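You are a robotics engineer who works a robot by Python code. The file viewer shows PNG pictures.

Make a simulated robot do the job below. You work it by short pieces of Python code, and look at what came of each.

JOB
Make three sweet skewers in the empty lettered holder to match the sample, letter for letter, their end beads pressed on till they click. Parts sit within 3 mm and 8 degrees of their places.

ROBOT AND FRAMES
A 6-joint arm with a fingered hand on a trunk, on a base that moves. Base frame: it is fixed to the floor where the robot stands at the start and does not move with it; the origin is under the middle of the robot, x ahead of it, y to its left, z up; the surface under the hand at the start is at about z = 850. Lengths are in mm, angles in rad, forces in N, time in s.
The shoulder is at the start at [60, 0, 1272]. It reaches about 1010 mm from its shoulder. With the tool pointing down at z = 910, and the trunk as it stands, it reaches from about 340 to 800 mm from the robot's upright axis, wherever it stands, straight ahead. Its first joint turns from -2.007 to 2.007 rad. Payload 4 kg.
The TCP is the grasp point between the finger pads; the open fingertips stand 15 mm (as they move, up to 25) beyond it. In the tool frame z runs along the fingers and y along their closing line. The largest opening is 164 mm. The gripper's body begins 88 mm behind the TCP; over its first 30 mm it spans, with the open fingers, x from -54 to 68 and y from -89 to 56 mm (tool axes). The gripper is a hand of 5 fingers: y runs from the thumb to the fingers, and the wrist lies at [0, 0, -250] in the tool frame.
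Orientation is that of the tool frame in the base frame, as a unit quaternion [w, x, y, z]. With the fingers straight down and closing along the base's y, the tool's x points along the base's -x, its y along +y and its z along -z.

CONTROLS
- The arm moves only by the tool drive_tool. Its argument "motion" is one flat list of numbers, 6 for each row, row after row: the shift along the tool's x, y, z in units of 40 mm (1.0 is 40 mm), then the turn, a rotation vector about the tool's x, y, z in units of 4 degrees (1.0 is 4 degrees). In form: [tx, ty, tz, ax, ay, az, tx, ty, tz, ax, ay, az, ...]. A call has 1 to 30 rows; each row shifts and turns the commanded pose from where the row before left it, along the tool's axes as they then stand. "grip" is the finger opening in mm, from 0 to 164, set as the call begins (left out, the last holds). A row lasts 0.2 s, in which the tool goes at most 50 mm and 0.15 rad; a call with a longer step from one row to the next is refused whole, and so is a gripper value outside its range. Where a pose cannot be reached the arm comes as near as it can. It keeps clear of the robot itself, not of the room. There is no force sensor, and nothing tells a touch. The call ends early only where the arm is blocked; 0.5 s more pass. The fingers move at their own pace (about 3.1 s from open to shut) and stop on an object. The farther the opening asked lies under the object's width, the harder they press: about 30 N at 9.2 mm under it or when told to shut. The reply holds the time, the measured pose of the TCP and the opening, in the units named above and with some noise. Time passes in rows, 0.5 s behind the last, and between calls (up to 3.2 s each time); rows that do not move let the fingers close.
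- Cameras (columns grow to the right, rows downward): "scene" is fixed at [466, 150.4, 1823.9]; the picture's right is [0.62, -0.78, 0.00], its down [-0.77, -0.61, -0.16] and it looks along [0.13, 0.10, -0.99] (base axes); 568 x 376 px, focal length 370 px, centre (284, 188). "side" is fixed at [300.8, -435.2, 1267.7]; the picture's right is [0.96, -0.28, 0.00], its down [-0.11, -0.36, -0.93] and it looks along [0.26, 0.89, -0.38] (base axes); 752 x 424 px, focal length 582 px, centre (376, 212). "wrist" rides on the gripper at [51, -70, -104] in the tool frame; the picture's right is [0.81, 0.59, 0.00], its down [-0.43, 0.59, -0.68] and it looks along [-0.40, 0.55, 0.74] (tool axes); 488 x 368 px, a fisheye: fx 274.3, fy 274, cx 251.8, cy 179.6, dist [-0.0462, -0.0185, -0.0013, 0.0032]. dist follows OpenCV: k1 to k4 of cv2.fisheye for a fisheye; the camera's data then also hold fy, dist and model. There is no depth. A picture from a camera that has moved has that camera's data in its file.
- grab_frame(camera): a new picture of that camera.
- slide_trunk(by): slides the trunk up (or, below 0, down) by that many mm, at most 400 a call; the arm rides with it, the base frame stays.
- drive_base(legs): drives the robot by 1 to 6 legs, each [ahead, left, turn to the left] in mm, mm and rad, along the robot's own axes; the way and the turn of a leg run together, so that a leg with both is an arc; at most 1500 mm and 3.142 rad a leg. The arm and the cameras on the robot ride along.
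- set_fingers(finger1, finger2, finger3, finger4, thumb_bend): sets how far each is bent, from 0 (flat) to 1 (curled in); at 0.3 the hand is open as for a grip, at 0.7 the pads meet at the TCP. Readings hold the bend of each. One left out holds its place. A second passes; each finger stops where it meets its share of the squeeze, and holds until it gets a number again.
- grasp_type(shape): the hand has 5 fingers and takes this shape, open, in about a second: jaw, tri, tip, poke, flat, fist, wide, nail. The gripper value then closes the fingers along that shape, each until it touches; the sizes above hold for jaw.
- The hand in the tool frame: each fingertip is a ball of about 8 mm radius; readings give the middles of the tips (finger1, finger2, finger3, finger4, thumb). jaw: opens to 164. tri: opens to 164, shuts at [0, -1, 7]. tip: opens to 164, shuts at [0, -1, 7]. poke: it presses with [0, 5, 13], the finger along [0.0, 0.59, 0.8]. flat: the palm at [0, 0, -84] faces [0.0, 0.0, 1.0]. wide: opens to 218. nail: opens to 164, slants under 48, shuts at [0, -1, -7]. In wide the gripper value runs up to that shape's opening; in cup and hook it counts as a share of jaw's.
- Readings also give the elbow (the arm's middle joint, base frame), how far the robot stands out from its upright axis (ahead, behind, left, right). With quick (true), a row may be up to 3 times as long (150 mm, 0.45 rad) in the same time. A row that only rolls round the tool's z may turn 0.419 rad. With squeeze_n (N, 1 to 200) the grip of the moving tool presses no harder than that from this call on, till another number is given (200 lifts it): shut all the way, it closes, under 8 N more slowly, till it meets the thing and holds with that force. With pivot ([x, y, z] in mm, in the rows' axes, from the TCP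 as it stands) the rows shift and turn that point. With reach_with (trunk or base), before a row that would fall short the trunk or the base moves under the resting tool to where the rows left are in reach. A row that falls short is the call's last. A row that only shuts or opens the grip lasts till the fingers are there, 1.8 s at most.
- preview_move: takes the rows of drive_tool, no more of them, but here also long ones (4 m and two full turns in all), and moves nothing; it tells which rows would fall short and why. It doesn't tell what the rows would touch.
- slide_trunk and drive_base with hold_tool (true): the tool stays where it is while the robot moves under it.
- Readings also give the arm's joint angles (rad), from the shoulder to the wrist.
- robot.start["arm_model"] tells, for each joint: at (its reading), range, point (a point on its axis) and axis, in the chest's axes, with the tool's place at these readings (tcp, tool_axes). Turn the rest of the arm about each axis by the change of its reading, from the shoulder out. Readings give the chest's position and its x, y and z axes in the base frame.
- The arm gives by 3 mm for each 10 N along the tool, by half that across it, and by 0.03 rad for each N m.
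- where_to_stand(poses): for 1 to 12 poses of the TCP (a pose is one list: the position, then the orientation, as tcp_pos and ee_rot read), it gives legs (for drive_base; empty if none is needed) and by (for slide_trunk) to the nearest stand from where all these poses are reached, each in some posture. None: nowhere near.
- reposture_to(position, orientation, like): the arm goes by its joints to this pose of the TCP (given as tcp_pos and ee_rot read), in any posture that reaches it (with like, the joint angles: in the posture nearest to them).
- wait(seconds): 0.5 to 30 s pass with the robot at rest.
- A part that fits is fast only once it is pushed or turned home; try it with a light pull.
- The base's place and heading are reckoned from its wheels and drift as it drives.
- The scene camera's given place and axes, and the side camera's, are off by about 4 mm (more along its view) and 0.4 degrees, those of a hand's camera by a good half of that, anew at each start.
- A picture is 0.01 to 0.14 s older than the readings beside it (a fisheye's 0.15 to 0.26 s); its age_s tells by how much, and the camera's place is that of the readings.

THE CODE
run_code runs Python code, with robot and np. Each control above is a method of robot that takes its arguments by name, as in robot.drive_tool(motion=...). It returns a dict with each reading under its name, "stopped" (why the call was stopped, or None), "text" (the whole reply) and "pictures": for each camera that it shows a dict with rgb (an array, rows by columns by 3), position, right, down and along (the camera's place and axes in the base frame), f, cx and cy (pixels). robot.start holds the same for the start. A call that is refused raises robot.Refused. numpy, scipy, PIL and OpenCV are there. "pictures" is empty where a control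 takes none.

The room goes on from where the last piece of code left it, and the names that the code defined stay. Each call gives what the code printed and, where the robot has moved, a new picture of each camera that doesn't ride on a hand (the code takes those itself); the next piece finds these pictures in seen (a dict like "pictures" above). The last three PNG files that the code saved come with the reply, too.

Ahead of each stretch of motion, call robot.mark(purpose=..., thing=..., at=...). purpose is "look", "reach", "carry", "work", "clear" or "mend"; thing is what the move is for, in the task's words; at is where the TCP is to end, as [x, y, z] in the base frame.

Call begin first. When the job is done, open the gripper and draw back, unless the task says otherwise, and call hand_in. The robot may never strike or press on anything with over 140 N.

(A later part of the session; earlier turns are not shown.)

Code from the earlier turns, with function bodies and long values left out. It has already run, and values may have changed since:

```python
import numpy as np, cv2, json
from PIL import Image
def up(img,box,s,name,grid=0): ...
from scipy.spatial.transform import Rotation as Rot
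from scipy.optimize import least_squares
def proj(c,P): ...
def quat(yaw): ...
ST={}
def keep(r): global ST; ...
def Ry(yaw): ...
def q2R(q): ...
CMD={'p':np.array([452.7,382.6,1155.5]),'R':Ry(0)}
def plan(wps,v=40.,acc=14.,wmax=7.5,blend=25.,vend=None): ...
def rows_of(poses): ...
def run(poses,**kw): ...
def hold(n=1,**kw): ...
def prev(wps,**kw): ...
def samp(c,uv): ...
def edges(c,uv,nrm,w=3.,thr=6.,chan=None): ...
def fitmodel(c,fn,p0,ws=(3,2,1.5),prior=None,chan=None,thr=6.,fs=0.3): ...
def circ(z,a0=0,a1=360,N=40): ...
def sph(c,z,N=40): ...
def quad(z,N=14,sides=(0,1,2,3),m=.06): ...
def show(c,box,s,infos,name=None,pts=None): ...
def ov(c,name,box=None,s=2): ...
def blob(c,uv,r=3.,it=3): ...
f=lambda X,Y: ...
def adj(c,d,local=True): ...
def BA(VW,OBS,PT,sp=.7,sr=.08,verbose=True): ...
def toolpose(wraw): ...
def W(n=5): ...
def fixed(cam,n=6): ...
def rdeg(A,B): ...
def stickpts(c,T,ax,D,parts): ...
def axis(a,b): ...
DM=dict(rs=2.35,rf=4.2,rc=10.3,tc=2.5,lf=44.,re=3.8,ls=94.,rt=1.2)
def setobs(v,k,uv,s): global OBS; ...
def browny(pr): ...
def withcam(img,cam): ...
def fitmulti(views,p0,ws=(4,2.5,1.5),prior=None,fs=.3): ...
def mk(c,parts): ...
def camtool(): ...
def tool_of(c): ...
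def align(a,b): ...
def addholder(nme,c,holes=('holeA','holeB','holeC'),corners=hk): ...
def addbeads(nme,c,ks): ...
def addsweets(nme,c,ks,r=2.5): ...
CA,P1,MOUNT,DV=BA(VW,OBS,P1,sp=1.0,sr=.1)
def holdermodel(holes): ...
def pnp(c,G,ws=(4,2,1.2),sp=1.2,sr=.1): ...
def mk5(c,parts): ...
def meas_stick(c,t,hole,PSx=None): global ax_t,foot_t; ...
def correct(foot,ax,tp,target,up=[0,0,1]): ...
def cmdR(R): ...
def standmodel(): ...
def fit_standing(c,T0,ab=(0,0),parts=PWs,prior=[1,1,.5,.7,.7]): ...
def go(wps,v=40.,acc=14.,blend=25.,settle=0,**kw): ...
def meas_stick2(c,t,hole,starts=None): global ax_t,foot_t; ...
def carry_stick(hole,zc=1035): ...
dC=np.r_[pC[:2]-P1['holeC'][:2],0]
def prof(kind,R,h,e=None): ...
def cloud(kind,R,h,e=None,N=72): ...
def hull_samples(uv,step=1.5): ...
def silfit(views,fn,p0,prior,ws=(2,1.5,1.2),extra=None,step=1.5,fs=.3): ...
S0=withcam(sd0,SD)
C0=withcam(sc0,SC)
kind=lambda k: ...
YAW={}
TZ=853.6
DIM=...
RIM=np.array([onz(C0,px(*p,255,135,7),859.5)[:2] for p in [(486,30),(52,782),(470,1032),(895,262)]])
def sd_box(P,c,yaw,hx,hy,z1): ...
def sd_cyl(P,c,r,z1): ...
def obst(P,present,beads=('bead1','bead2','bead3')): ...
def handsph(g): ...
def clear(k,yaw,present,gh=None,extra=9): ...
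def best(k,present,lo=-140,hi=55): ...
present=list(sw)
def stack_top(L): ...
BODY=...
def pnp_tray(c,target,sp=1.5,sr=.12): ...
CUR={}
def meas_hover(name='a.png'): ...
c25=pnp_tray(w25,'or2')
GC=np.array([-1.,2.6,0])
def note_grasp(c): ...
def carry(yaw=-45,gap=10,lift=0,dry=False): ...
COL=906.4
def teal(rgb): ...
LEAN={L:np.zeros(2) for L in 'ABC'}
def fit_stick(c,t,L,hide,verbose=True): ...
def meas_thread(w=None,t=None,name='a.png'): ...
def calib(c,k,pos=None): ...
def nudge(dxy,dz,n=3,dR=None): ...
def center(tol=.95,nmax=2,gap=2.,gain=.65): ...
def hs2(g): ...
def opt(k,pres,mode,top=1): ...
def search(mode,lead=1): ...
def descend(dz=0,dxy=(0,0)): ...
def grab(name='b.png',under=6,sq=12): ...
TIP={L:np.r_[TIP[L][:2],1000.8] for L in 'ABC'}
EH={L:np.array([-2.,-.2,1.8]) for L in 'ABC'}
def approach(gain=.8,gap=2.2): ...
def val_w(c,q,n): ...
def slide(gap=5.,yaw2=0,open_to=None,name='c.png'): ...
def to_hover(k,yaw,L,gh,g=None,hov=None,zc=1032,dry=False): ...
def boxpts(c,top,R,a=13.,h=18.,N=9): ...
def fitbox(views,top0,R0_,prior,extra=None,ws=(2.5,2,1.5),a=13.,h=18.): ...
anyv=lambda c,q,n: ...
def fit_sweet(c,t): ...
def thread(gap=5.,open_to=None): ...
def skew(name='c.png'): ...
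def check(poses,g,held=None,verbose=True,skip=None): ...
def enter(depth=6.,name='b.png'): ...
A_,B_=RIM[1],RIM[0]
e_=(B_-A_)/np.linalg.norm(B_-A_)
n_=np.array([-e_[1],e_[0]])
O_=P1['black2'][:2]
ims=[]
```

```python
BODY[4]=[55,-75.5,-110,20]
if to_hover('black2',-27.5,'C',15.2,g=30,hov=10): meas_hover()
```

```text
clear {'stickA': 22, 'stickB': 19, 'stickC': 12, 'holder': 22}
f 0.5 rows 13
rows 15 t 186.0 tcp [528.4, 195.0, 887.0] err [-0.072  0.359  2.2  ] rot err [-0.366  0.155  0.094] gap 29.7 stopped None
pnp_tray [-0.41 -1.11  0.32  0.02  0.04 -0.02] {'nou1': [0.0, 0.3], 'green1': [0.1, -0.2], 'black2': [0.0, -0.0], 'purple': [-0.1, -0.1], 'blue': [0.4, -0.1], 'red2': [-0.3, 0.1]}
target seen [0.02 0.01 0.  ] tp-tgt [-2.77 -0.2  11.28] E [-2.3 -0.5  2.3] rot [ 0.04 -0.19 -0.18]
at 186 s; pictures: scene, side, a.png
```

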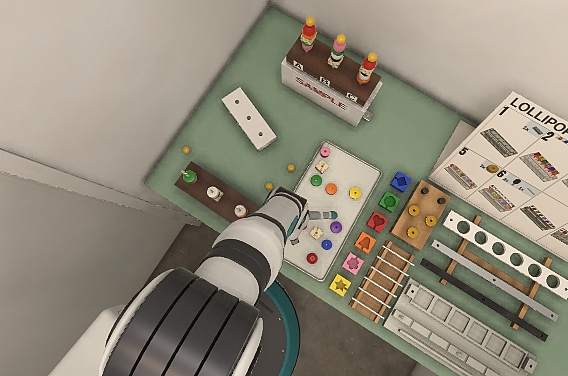

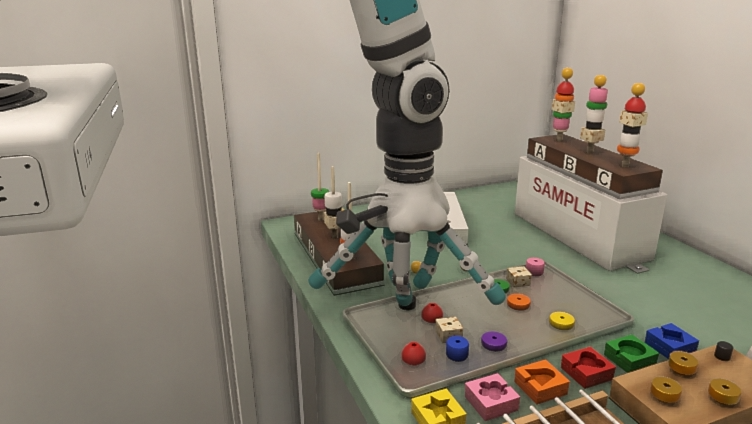

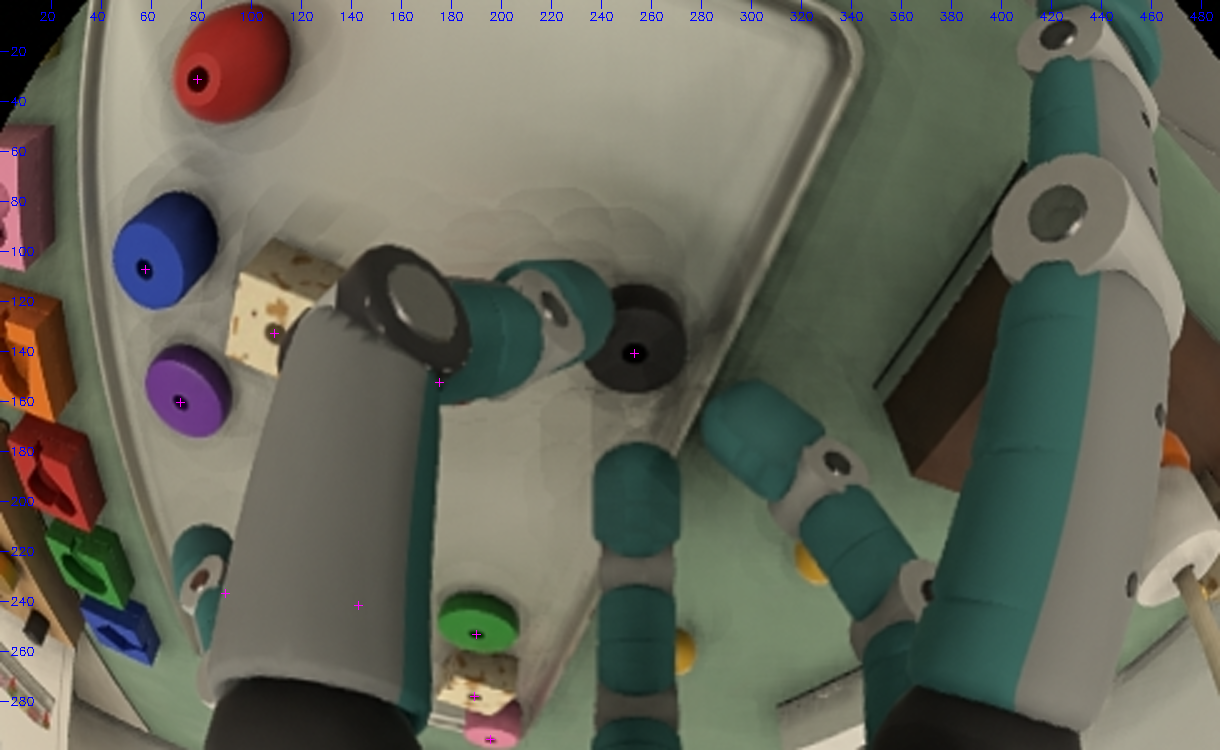

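```python
descend(dz=-.3,dxy=-1.0*n_)
robot.mark(purpose='reach',thing='black liquorice for C',at=[531,182,870])
p0=CMD['p'].copy(); r=run([(p0+np.r_[-n_*s,0],CMD['R']) for s in (1.5,4,7,10,12,13,13,13)])
w=W(); t=fixed('side'); old=P1['black2'].copy(); P1['black2']=old+np.r_[-n_*10,0]
c=pnp_tray(w,'black2'); tp,tR=tool_of(c); print('moved',c['tgt']-old,'ball h',tp[2]-7-TZ,'centre',tp+tR.apply(GC)-c['tgt'],'finger2 lateral',((tp+tR.apply(GC+np.array(ST['fingertips'][1])))[:2]-old[:2])@n_)
_=show(c,(100,40,380,260),4,[],'a.png',pts=proj(c,np.array([P1[k] for k in present]))); _=show(t,(365,260,475,345),9,[],'b.png')
```

```text
rows 4 t 187.1 tcp [528.4, 192.0, 876.1] err [-0.929 -0.014  2.883] rot err [-0.328 -0.032 -0.087] gap 29.7 stopped None
rows 8 t 188.7 tcp [530.6, 180.0, 874.9] err [-0.645  0.844  1.683] rot err [-0.328 -0.032 -0.087] gap 29.7 stopped None
pnp_tray [ 0.15 -1.36 -0.07  0.04  0.05  0.07] {'green1': [0.1, -0.0], 'black2': [0.5, 1.2], 'red1': [-0.4, -0.4], 'purple': [-0.1, -0.1], 'blue': [0.6, -0.2], 'red2': [-0.3, 0.1]}
moved [  0.856 -10.477   0.   ] ball h 13.880207026092421 centre [ 0.116 -3.118  8.57 ] finger2 lateral 8.533794908577116
at 189 s; pictures: scene, side, a.png, b.png
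```

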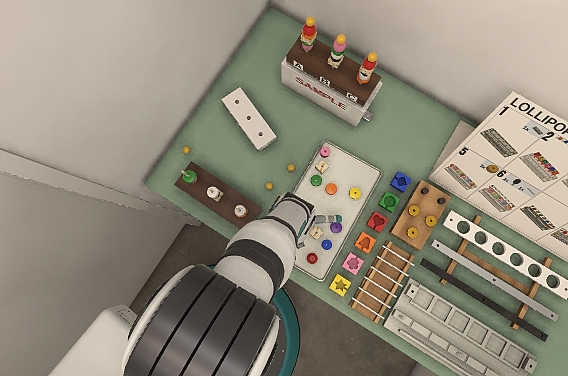

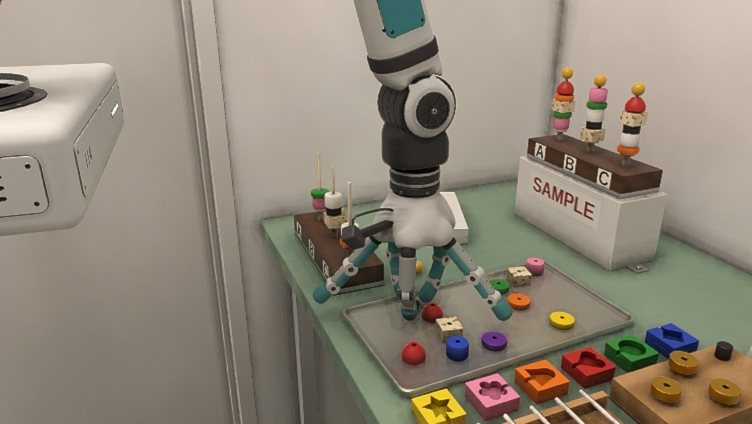

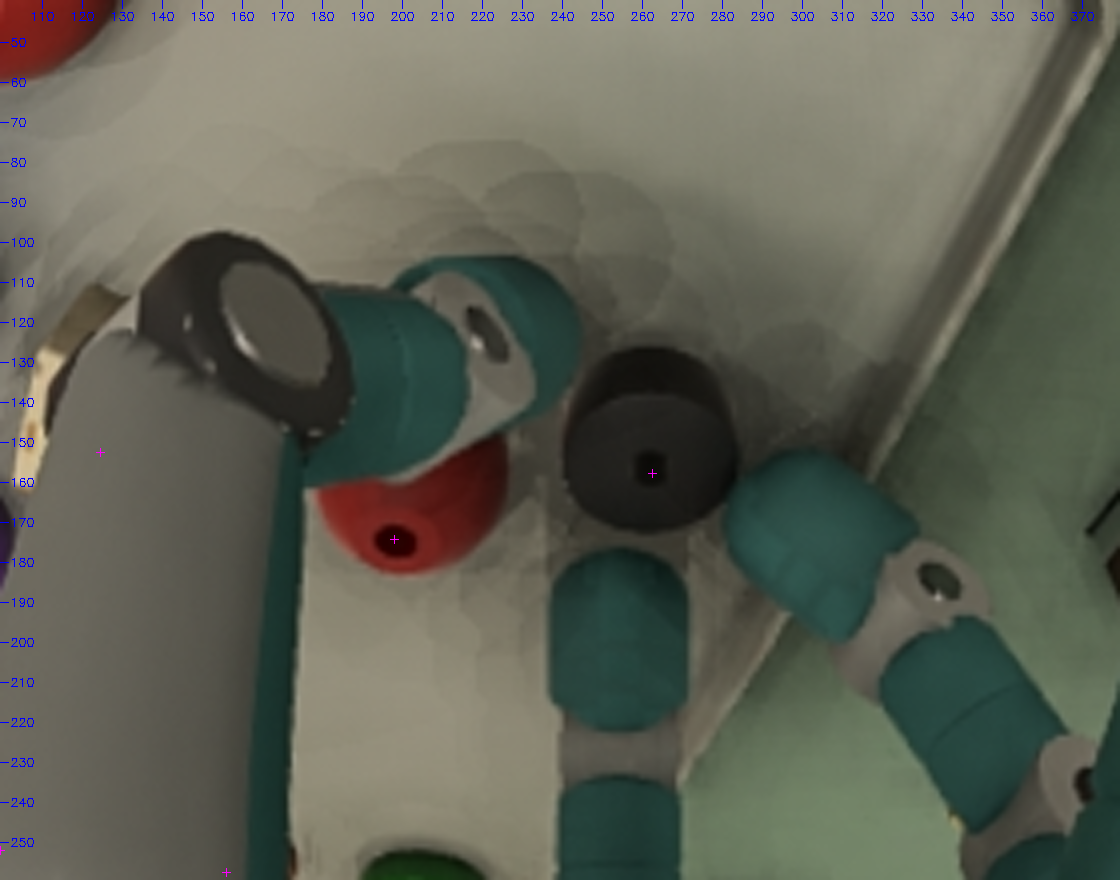

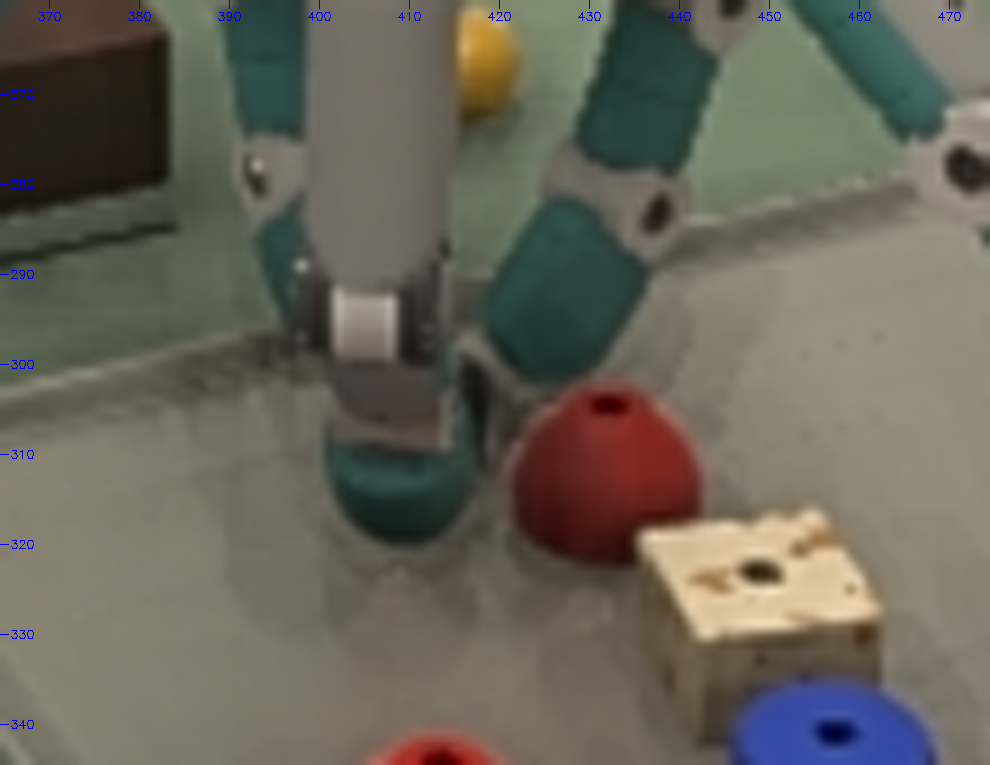

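```python
P1['black2']=c['tgt'].copy()
p0=CMD['p'].copy(); r=run([(p0+np.r_[n_*a_,-z],CMD['R']) for a_,z in ((1.7,1.),(1.7,3.5),(1.7,4.8))])
grab()
if ST['finger_gap']>19 and CUR['top_t'][2]<6.6 and carry(gap=8,lift=34): meas_thread(name='c.png')
```

```text
rows 3 t 189.8 tcp [529.9, 179.8, 868.9] err [-1.095 -1.038  0.483] rot err [-0.328 -0.032 -0.087] gap 29.7 stopped None
rows 3 t 191.3 tcp [530.1, 179.9, 868.9] err [-0.895 -0.938  0.483] rot err [-0.328 -0.032 -0.087] gap 22.6 stopped None
[[95.3, -31.0, 1.1], [10.7, 15.4, 5.8], [-10.1, 14.7, 5.7], [-97.0, -32.0, 0.8], [-0.3, -16.7, 5.6]]
pnp_tray [ 0.64 -1.12  0.26  0.01  0.03  0.02] {'green1': [-0.1, 0.1], 'black2': [2.1, -0.1], 'red1': [-0.5, 0.1], 'purple': [-0.2, -0.1], 'blue': [0.6, -0.1], 'red2': [-0.1, 0.2]}
in hand [-1.6   3.64  3.65]
ball centre over tray 9.0 moved [ 0.6 -0.9  0. ]
clear {'stickC': 18}
f 0.65 rows 12
rows 14 t 194.2 tcp [476.1, 289.5, 1023.0] err [0.694 0.114 0.86 ] rot err [-0.314  0.175  0.221] gap 22.1 stopped None
pnp [-0.76 -1.    0.09  0.01 -0.   -0.03] inl 66 / 67 med 0.09
sweet d [-2.01 -0.57  2.21] drot [-0.5  0.2 -0. ] tilt [-0.   0.6] hole r 2.88 [(46, 49), (20, 20)]
stick [ 0.1   0.25 -0.09 -0.37  0.  ] [(21, 36), (32, 36)] tip [ 477.57  291.75 1000.6 ]
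bottom-tip [-2.66 -1.1   8.87] E [-2.2  0.5  0.7]
at 194 s; pictures: scene, side, b.png, c.png
```

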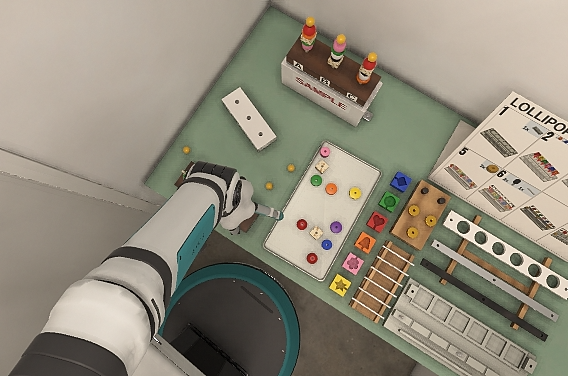

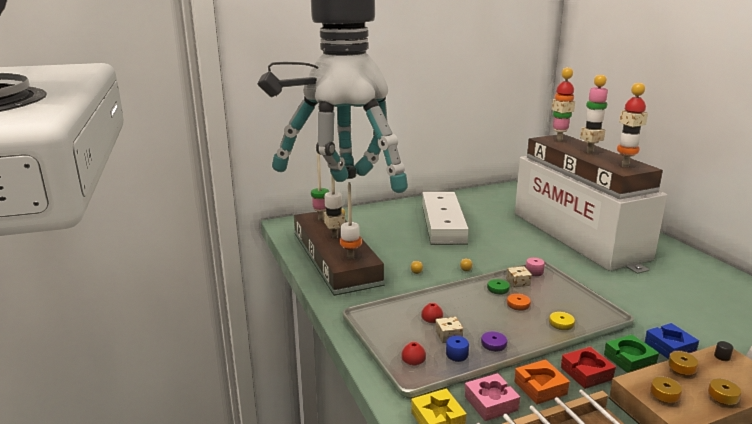

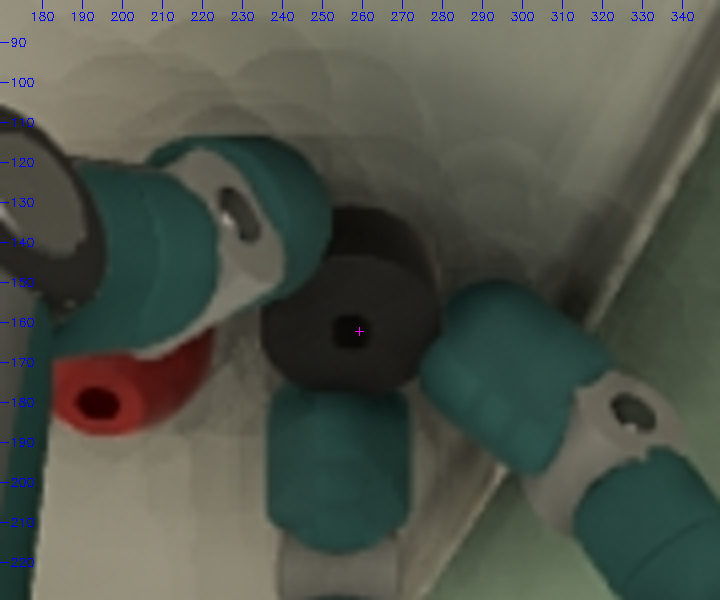

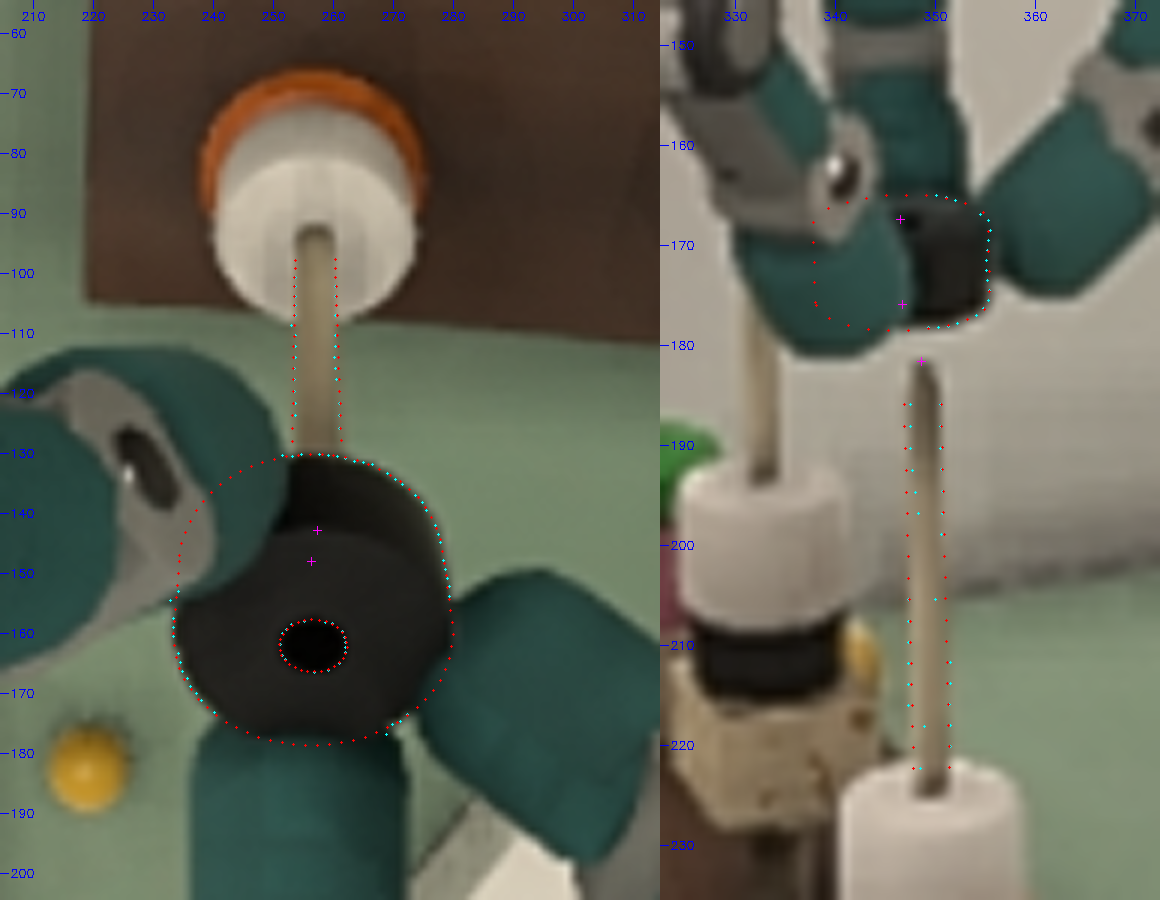

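```python
def nou_yaw(name='b.png'):
    k=CUR['k']; c=CUR['c']
    p,(tp_,R_),I=fitbox([(c,val_w)],c['tgt'],Rot.from_euler('z',YAW[k],degrees=True),[.5,.5,.1,.01,.01,5],a=12.8,ws=(3,2.5,2,1.5)); print(k,p.round(2),I[0]['n'],I[0]['N']); YAW[k]+=p[5]
    CUR['yaw']=YAW[k]+90*round((CUR['yaw']-YAW[k])/90); print('yaw',CUR['yaw']); show(c,(190,90,330,210),5,I,name)
if thread(open_to=39):
    print(opt('nou3',present,1,4))
    if to_hover('nou3',-98,'A',13.5): meas_hover(); nou_yaw()
```

```text
rows 4 t 195.3 tcp [478.1, 291.4, 1015.6] err [0.436 1.08  0.127] rot err [-0.314  0.175  0.221] gap 22.1 stopped None
pnp [ 0.11 -0.41 -0.    0.02  0.03 -0.07] inl 63 / 65 med 0.08
sweet d [ 0.21 -0.02 -0.26] drot [ 0.2  0.7 -0. ] tilt [0.8 0.3] hole r 2.83 [(47, 50), (17, 23)]
stick [ 0.04  0.09 -0.13 -0.27  0.  ] [(22, 36), (32, 36)] tip [ 477.42  291.78 1000.6 ]
bottom-tip [0.5  0.73 2.82] E [-1.5  1.4  1.5]
rows 6 t 196.6 tcp [477.8, 290.3, 1007.3] err [0.285 0.198 0.648] rot err [-0.314  0.175  0.221] gap 22.0 stopped None
pnp [-1.72 -1.17  0.04  0.   -0.01 -0.01] inl 61 / 62 med 0.12
sweet d [-0.07  0.23  0.02] drot [-0.1  0.  -0. ] tilt [0.8 0.4] hole r 2.83 [(47, 50), (24, 25)]
stick [ 0.23  1.8  -0.04 -1.71 -0.  ] [(18, 36), (25, 36)] tip [ 477.79  290.61 1000.55]
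bottom-tip [-0.1   1.86 -6.56] E [-1.5  1.4  0.9]
lost -0.61 slip -0.02
DOUBT
at 197 s; pictures: scene, side, a.png, b.png
```

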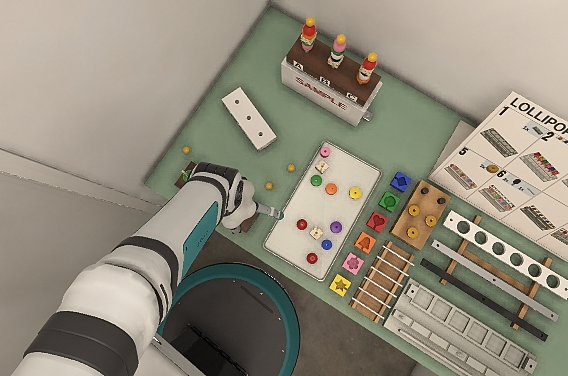

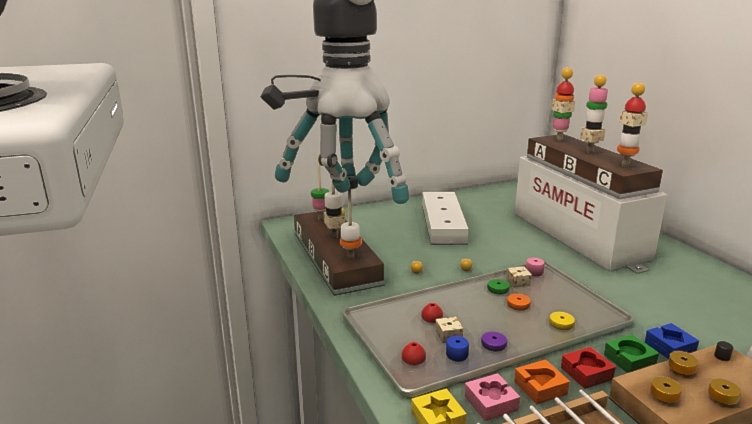

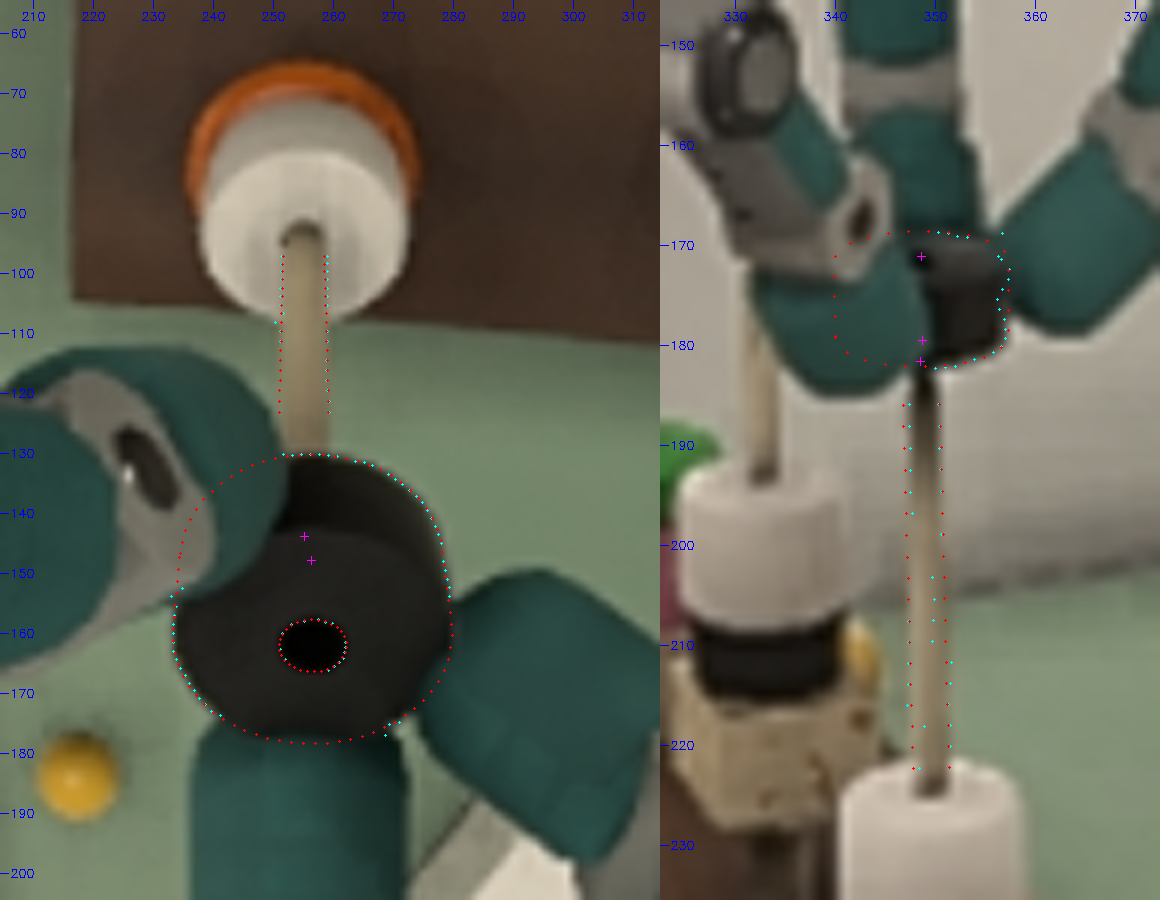

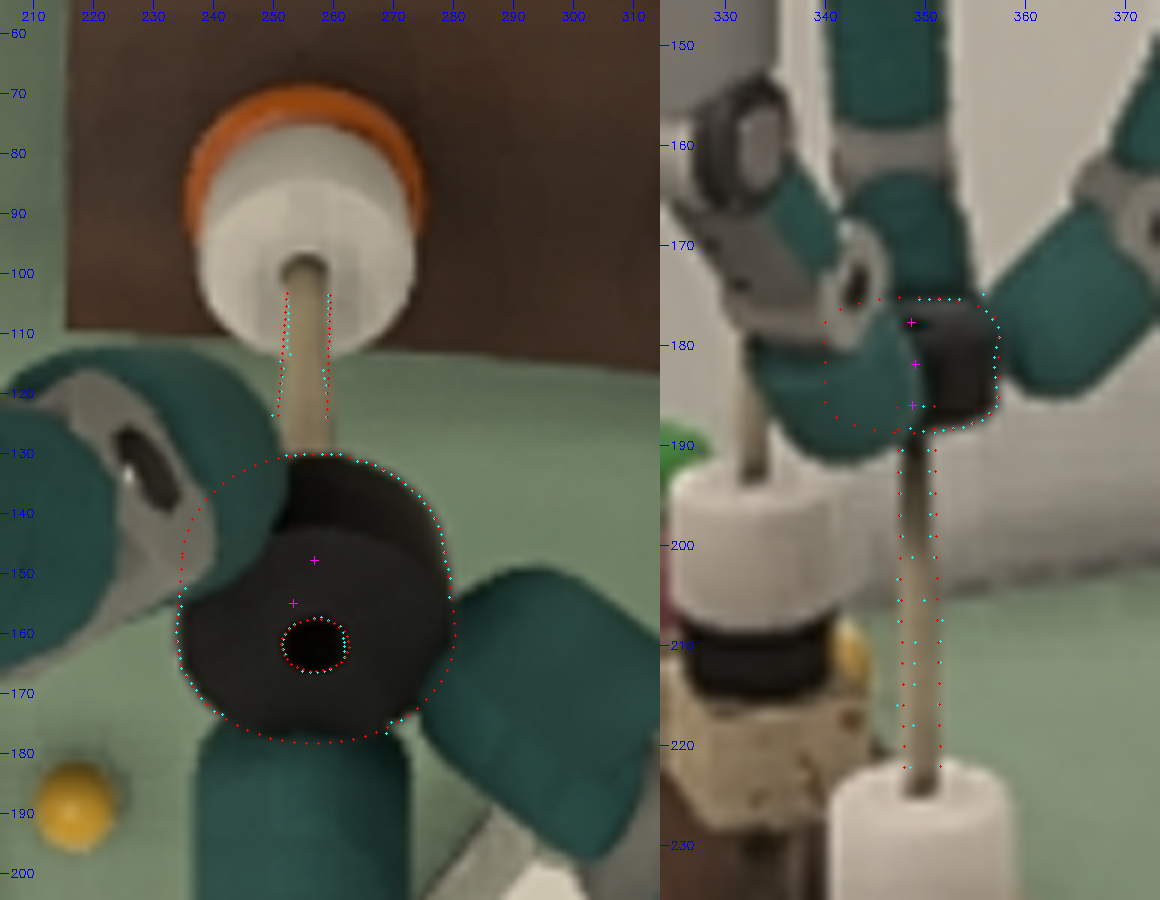

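```python
rob=lambda r,f=.3:np.sign(r)*f*np.sqrt(np.log1p((r/f)**2))
def fit_stick(c,t,L,hide,verbose=True):
    H=P1['hole'+L]+(dC if L=='C' else 0); h0=stack_top(L)-COL
    def geo(p): ax=axis(p[2],p[3]); return H+[p[0],p[1],0]+ax*(COL-H[2]),ax
    v=[(t,[('shaft',h0+3,min(89,CUR.get('hs',89)),16)])]
    if hide>h0+6: v.append((c,[('shaft',h0+3,hide,16)]))
    best=None; pm=np.array([0,0,0,-.15]); sg=np.array([.3,.3,.7,.7])
    for l0 in [LEAN[L],(0,0),(0,.9),(0,-.9)]:
        p=np.r_[0,0,l0]
        for w in (2.5,1.8,1.3):
            M=[]
            for cc,parts in v:
                P,Po,Pt=stickpts(cc,*geo(p),DM,parts); uv=proj(cc,P); tg=proj(cc,Pt)-uv; n=np.stack([tg[:,1],-tg[:,0]],1); n/=np.linalg.norm(n,axis=1)[:,None]
                q,ok=edges(cc,uv,n,w if cc.get('model') else min(w,1.3),3.); M.append((q,ok,n))
            rs=lambda x:[((proj(cc,stickpts(cc,*geo(x),DM,parts)[0])-q)*n).sum(1)[ok] for (cc,parts),(q,ok,n) in zip(v,M)]
            p=least_squares(lambda x:np.r_[rob(np.concatenate(rs(x)),.5),.6*(x-pm)/sg],p).x
        I=[dict(q=q[ok],uv=proj(cc,stickpts(cc,*geo(p),DM,parts)[0]),n=int((abs(r)<.6).sum()),N=len(q)) for (cc,parts),(q,ok,n),r in zip(v,M,rs(p))]; s_=sum(i['n'] for i in I)
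        if best is None or s_>best[0]+2: best=(s_,p,I)
    _,p,I=best; T,ax=geo(p); LEAN[L]=p[2:4]; tip=T+ax*94.2
    if verbose: print('stick',p.round(2),[(i['n'],i['N']) for i in I],'tip',tip.round(2))
    return tip,ax,I
def meas_thread(w=None,t=None,name='a.png'):
    w=w or W(); t=t or fixed('side'); L=CUR['L']; c=pnp(w,holdermodel([])); tp,tR=tool_of(c)
    top,bot,ax,Is=fit_sweet(c,t); Rr=DIM[CUR['kd']][0]*(1.4 if CUR['kd']=='nou' else 1)
    hide=min(88,bot[2]-Rr*1.55-2-COL); CUR['hs']=bot[2]-Rr*.4-1-COL
    tip,sax,Ik=fit_stick(c,t,L,hide); TIP[L]=tip
    off=bot-tip; print('bottom-tip',off.round(2),'E',(tp-CMD['p']).round(1))
    CUR.update(c=c,t=t,tp=tp,tR=tR,top=top,bot=bot,ax=ax,tip=tip,sax=sax,off=off)
    i1=show(c,(205,55,315,205),6,Is[:2]+Ik[1:],None,pts=proj(c,np.array([bot,tip])))
    u=proj(t,tip).astype(int); i2=show(t,(u[0]-25,u[1]-35,u[0]+25,u[1]+55),10,Is[2:]+Ik[:1],None,pts=proj(t,np.array([top,bot,tip])))
    Image.fromarray(np.hstack([i1,i2])).save(name)
meas_thread(name='b.png')
if CUR['off'][2]<-4 and np.hypot(*CUR['off'][:2])<1.3 and slide(open_to=39):
    print(opt('nou3',present,1,4))
    if to_hover('nou3',-98,'A',13.5): meas_hover(); nou_yaw()
```

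```text
pnp [-1.7  -1.15 -0.06  0.   -0.01 -0.02] inl 62 / 63 med 0.14
sweet d [ 0.05  0.   -0.08] drot [-0.1  0.  -0. ] tilt [0.8 0.6] hole r 2.82 [(47, 49), (24, 25)]
stick [ 0.03  0.14  0.11 -0.33] [(23, 32), (18, 32)] tip [ 477.89  291.72 1000.6 ]
bottom-tip [-0.21  0.75 -6.6 ] E [-1.6  1.4  1. ]
clear {'stickB': 19}
rows 6 t 198.1 tcp [479.8, 288.3, 954.8] err [ 2.371 -1.345  0.87 ] rot err [-0.15   0.095  0.222] gap 22.0 stopped None
rows 2 t 199.7 tcp [479.8, 288.4, 955.1] err [ 2.371 -1.245  1.17 ] rot err [-0.299  0.034  0.221] gap 38.8 stopped None
[(np.float64(2.2069800534791897), np.float64(-97.99071833847051), 14.5, array([2.6, 6.6, 2.8])), (np.float64(-0.4630707718363319), np.float64(-97.99071833847051), 11, array([ 0.1,  3.1, -0.1])), (np.float64(-3.5962931974289596), np.float64(-187.99071833847051), 14.5, array([-2.9, 12. ,  8.3])), (np.float64(-5.268383142500518), np.float64(-187.99071833847051), 11, array([-4.9, 10.1,  5.2]))]
clear {'stickB': 17, 'stickC': 16}
f 0.65 rows 16
rows 18 t 203.4 tcp [559.7, 115.1, 893.9] err [3.176 1.236 2.3  ] rot err [-0.373  0.2   -0.026] gap 38.8 stopped None
pnp_tray [-1.51 -0.76  1.76  0.01  0.   -0.01] {'red1': [-0.0, -0.2], 'nou3': [-0.4, 0.7], 'blue': [0.5, -0.3]}
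target seen [-0.11  0.49  0.  ] tp-tgt [ 2.72  3.61 18.35] E [0.7 3.7 0.8] rot [-0.   -0.33 -0.3 ]
nou3 [ 0.2  -0.12 -0.01  0.    0.    4.24] 36 41
yaw -93.74679198359617
at 203 s; pictures: scene, side, c.png, a.png, b.png
```

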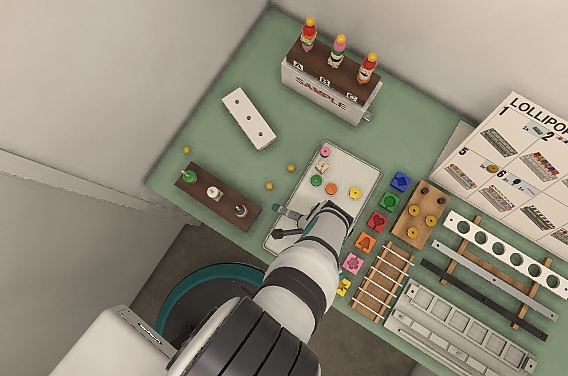

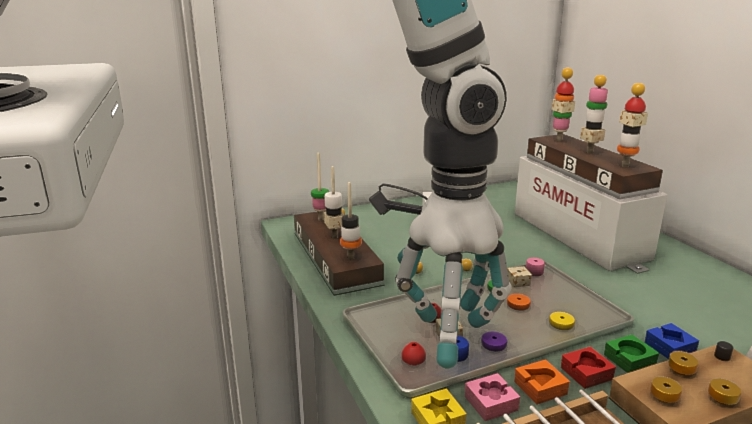

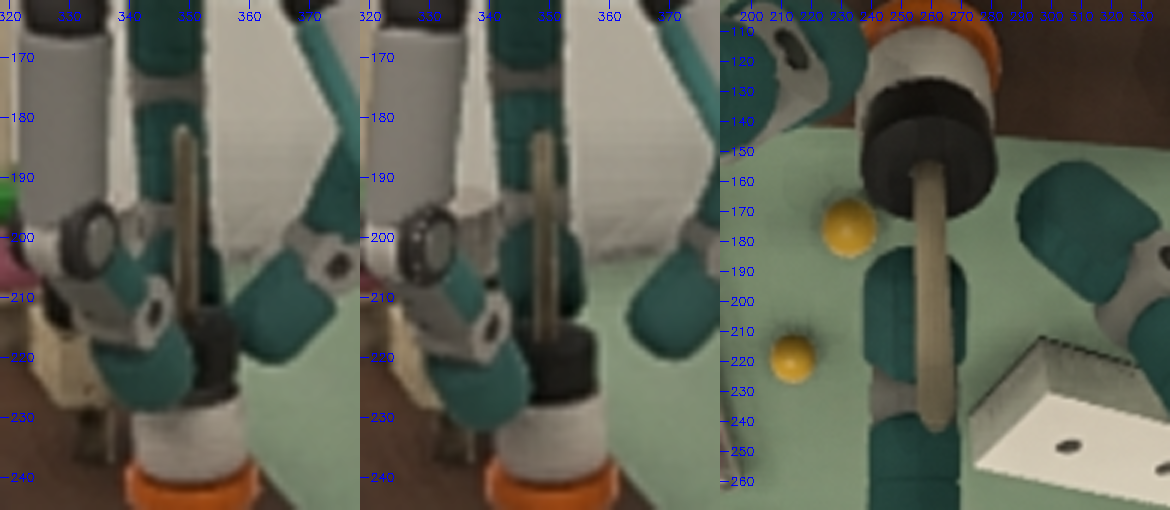

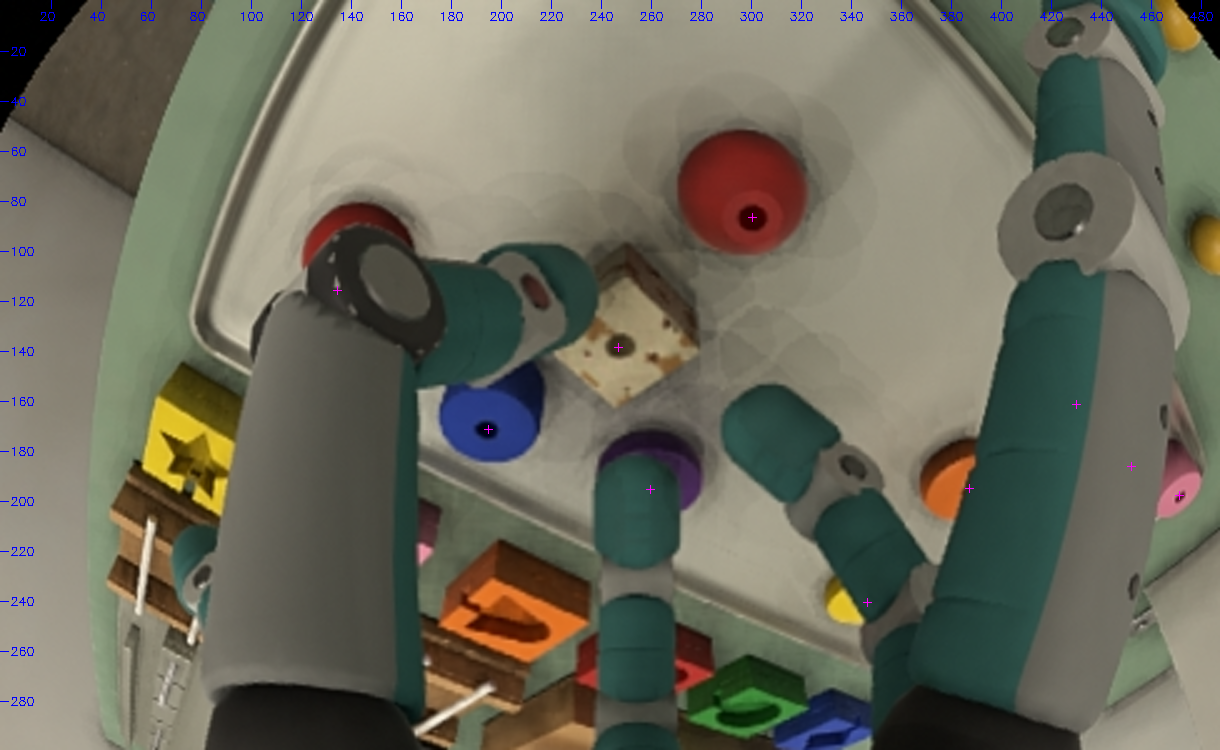

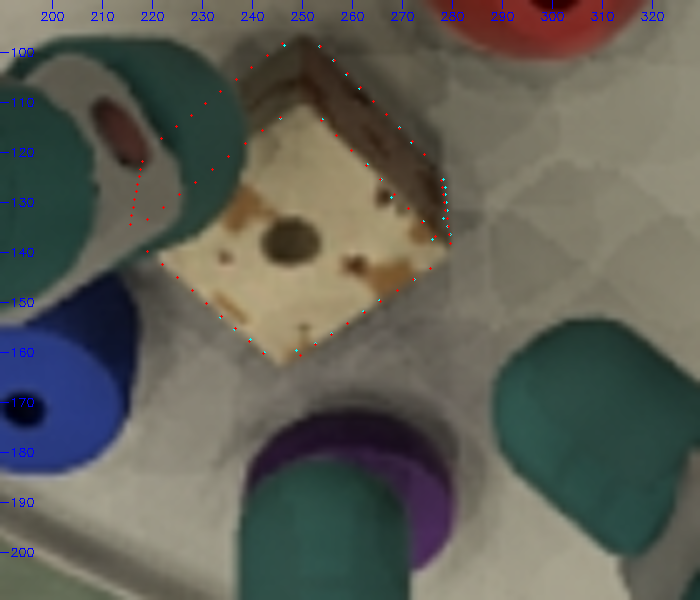

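```python
def nou_inhand():
    c=CUR['cg']; tp,tR=tool_of(c)
    p,(top,R_),I=fitbox([(c,val_w)],c['tgt'],Rot.from_euler('z',YAW[CUR['k']],degrees=True),[.7,.7,.5,1.5,1.5,5],a=12.8); print('in hand',p.round(2),I[0]['n'],I[0]['N'])
    CUR['top_t']=tR.inv().apply(top-tp); CUR['R_t']=tR.inv()*R_; show(c,(190,90,330,210),5,I,'b.png')
descend(dz=0); grab(); nou_inhand()
if ST['finger_gap']>22 and CUR['top_t'][2]<6 and carry(gap=9,lift=34): meas_thread(name='c.png')
```

```text
rows 4 t 204.6 tcp [553.2, 112.5, 875.3] err [-0.463  0.759  2.046] rot err [ 0.044  0.078 -0.353] gap 38.8 stopped None
rows 3 t 206.3 tcp [553.4, 112.6, 875.4] err [-0.263  0.859  2.146] rot err [ 0.044  0.078 -0.353] gap 26.2 stopped None
[[97.6, -31.4, 0.4], [10.3, 15.1, 6.1], [-10.6, 15.5, 6.1], [-98.4, -32.3, 0.3], [0.7, -21.7, 6.2]]
pnp_tray [-0.75 -0.08  0.01  0.   -0.01 -0.  ] {'nou3': [-0.0, -0.0]}
in hand [0.65 0.95 4.99]
ball centre over tray 16.1 moved [-0. -0.  0.]
in hand [-0.15  0.46  0.58 -0.09 -0.    5.81] 27 40
clear {'stickA': 24, 'stickB': 15, 'stickC': 17}
f 0.2 rows 18
rows 20 t 210.8 tcp [468.8, 440.2, 1031.5] err [2.17  0.105 1.701] rot err [ 0.189  0.117 -0.14 ] gap 26.6 stopped None
pnp [1.12 0.54 0.06 0.01 0.   0.01] inl 86 / 86 med 0.09
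nougat d [1.36 4.41 0.2 ] drot [1.7 0.5 5.4] tilt [ 0.4 -1.9] yaw 56.1 [(12, 27), (6, 8)]
stick [ 0.08 -0.04  0.35 -0.36] [(23, 32), (28, 32)] tip [ 465.31  442.26 1000.6 ]
bottom-tip [3.07 6.79 9.4 ] E [0.8 2.6 2.4]
at 211 s; pictures: scene, side, b.png, c.png
```

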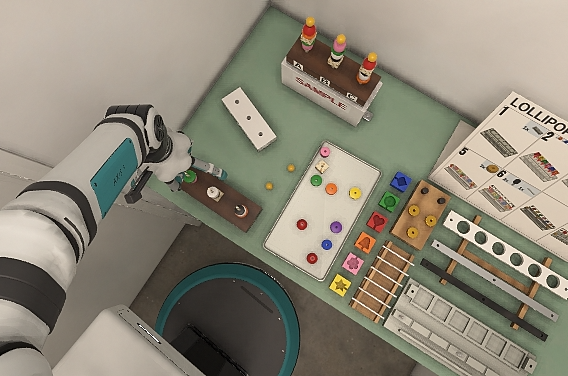

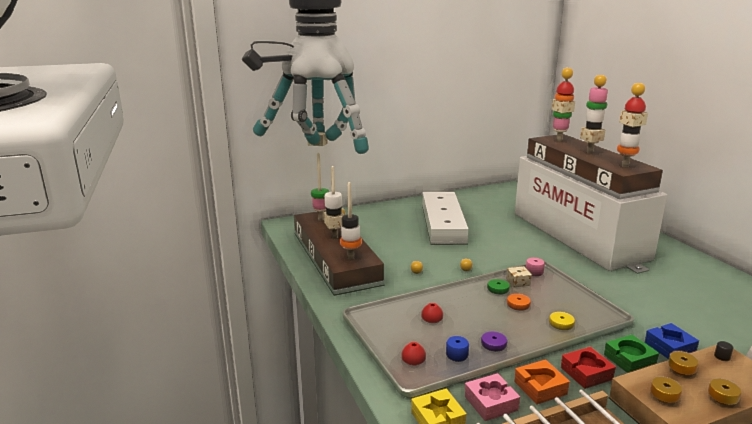

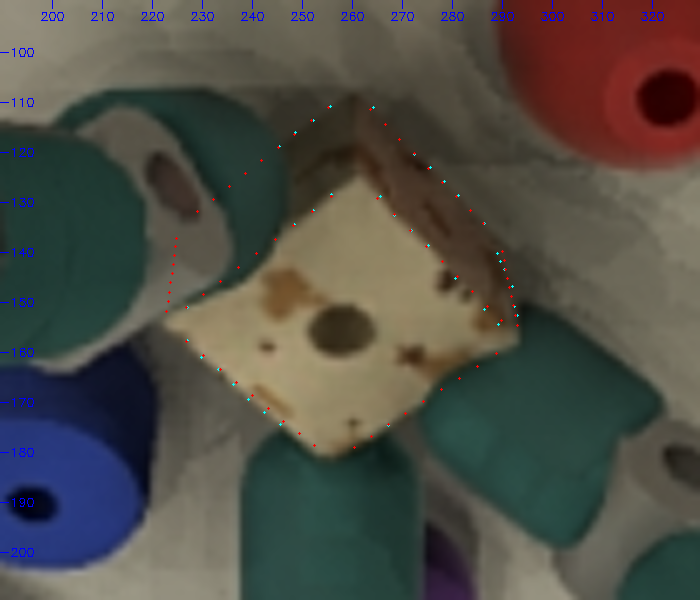

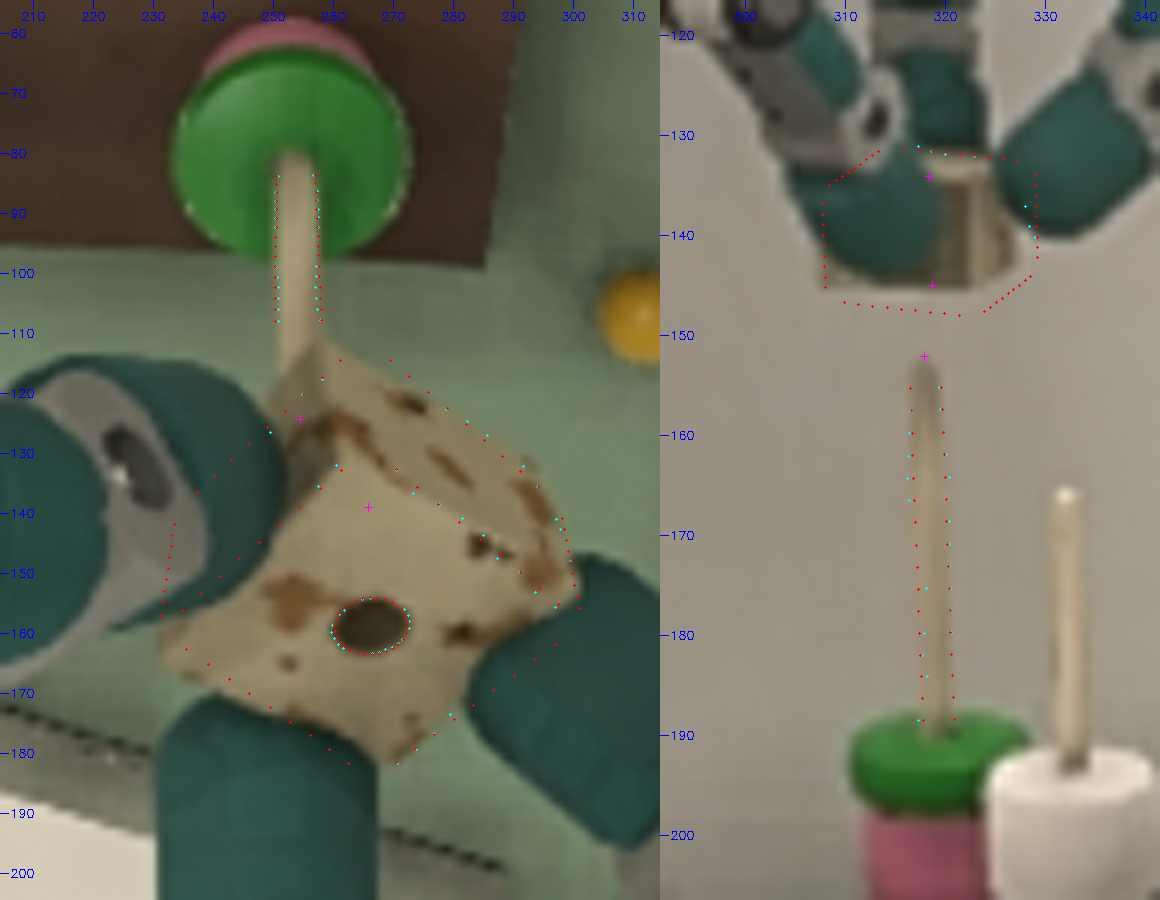

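```python
w_old=CUR['c']; keep(robot.wait(seconds=1.0)); print(ST['fingertips'],ST['finger_gap'])
w=W(); t=fixed('side'); c=pnp(w,holdermodel([])); tp,tR=tool_of(c)
U=np.array([(230.5,163),(260,129),(301,153),(269,182),(257,110.5),(293,131),(266.2,158.7)]); a_=12.8
best=None
for sgn in (1,-1):
    Vv=np.array([[-a_,-a_*sgn,0],[-a_,a_*sgn,0],[a_,a_*sgn,0],[a_,-a_*sgn,0],[-a_,a_*sgn,-18],[a_,a_*sgn,-18],[0,0,0]])
    for y0 in range(0,360,45):
        s=least_squares(lambda x:(proj(w_old,(Rot.from_rotvec(np.radians(x[3:]))*Rot.from_euler('z',y0,degrees=True)).apply(Vv)+CUR['top']+x[:3])-U).ravel(),np.zeros(6))
        if best is None or s.cost<best[0]: best=(s.cost,CUR['top']+s.x[:3],Rot.from_rotvec(np.radians(s.x[3:]))*Rot.from_euler('z',y0,degrees=True))
print(best[0],best[1],np.degrees(best[2].apply([0,0,1])[:2]))
CUR['top_t']=CUR['tR'].inv().apply(best[1]-CUR['tp']); CUR['R_t']=CUR['tR'].inv()*best[2]
meas_thread(w,t,'c.png'); meas_thread(w,t,'c.png'); print(CUR['top_t'])
Image.fromarray(np.hstack([up(x['rgb'],(205,95,325,205),5,None,10) for x in (w_old,w)])).save('a.png')
```

```text
[[94.7, -31.4, 2.7], [13.9, 16.8, 7.6], [-9.0, 12.8, 4.7], [-88.5, -28.6, 5.0], [0.4, -16.7, 3.7]] 26.9
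pnp [ 1.27  0.23  0.02  0.02 -0.01  0.02] inl 86 / 87 med 0.09
2.549319760242989 [ 467.732  447.776 1028.297] [2.432 4.31 ]
pnp [ 1.27  0.23  0.02  0.02 -0.01  0.02] inl 86 / 87 med 0.09
nougat d [-1.74  0.73  2.09] drot [-2.1 -0.9  2.3] tilt [1.3 6.5] yaw 64.8 [(26, 37), (21, 24)]
stick [ 0.09 -0.11  0.35 -0.32] [(25, 32), (29, 32)] tip [ 465.32  442.27 1000.6 ]
bottom-tip [-0.06  4.29 11.8 ] E [0.5 2.6 2.3]
pnp [ 1.27  0.23  0.02  0.02 -0.01  0.02] inl 86 / 87 med 0.09
nougat d [-0.09 -0.02  0.12] drot [-0.3 -0.1 -0.1] tilt [1.3 6.7] yaw 64.7 [(26, 37), (20, 23)]
stick [ 0.09 -0.11  0.35 -0.31] [(25, 32), (28, 32)] tip [ 465.32  442.28 1000.6 ]
bottom-tip [-0.13  4.18 11.93] E [0.5 2.6 2.3]
[5.18  3.024 1.721]
at 212 s; pictures: scene, side, c.png, a.png
```

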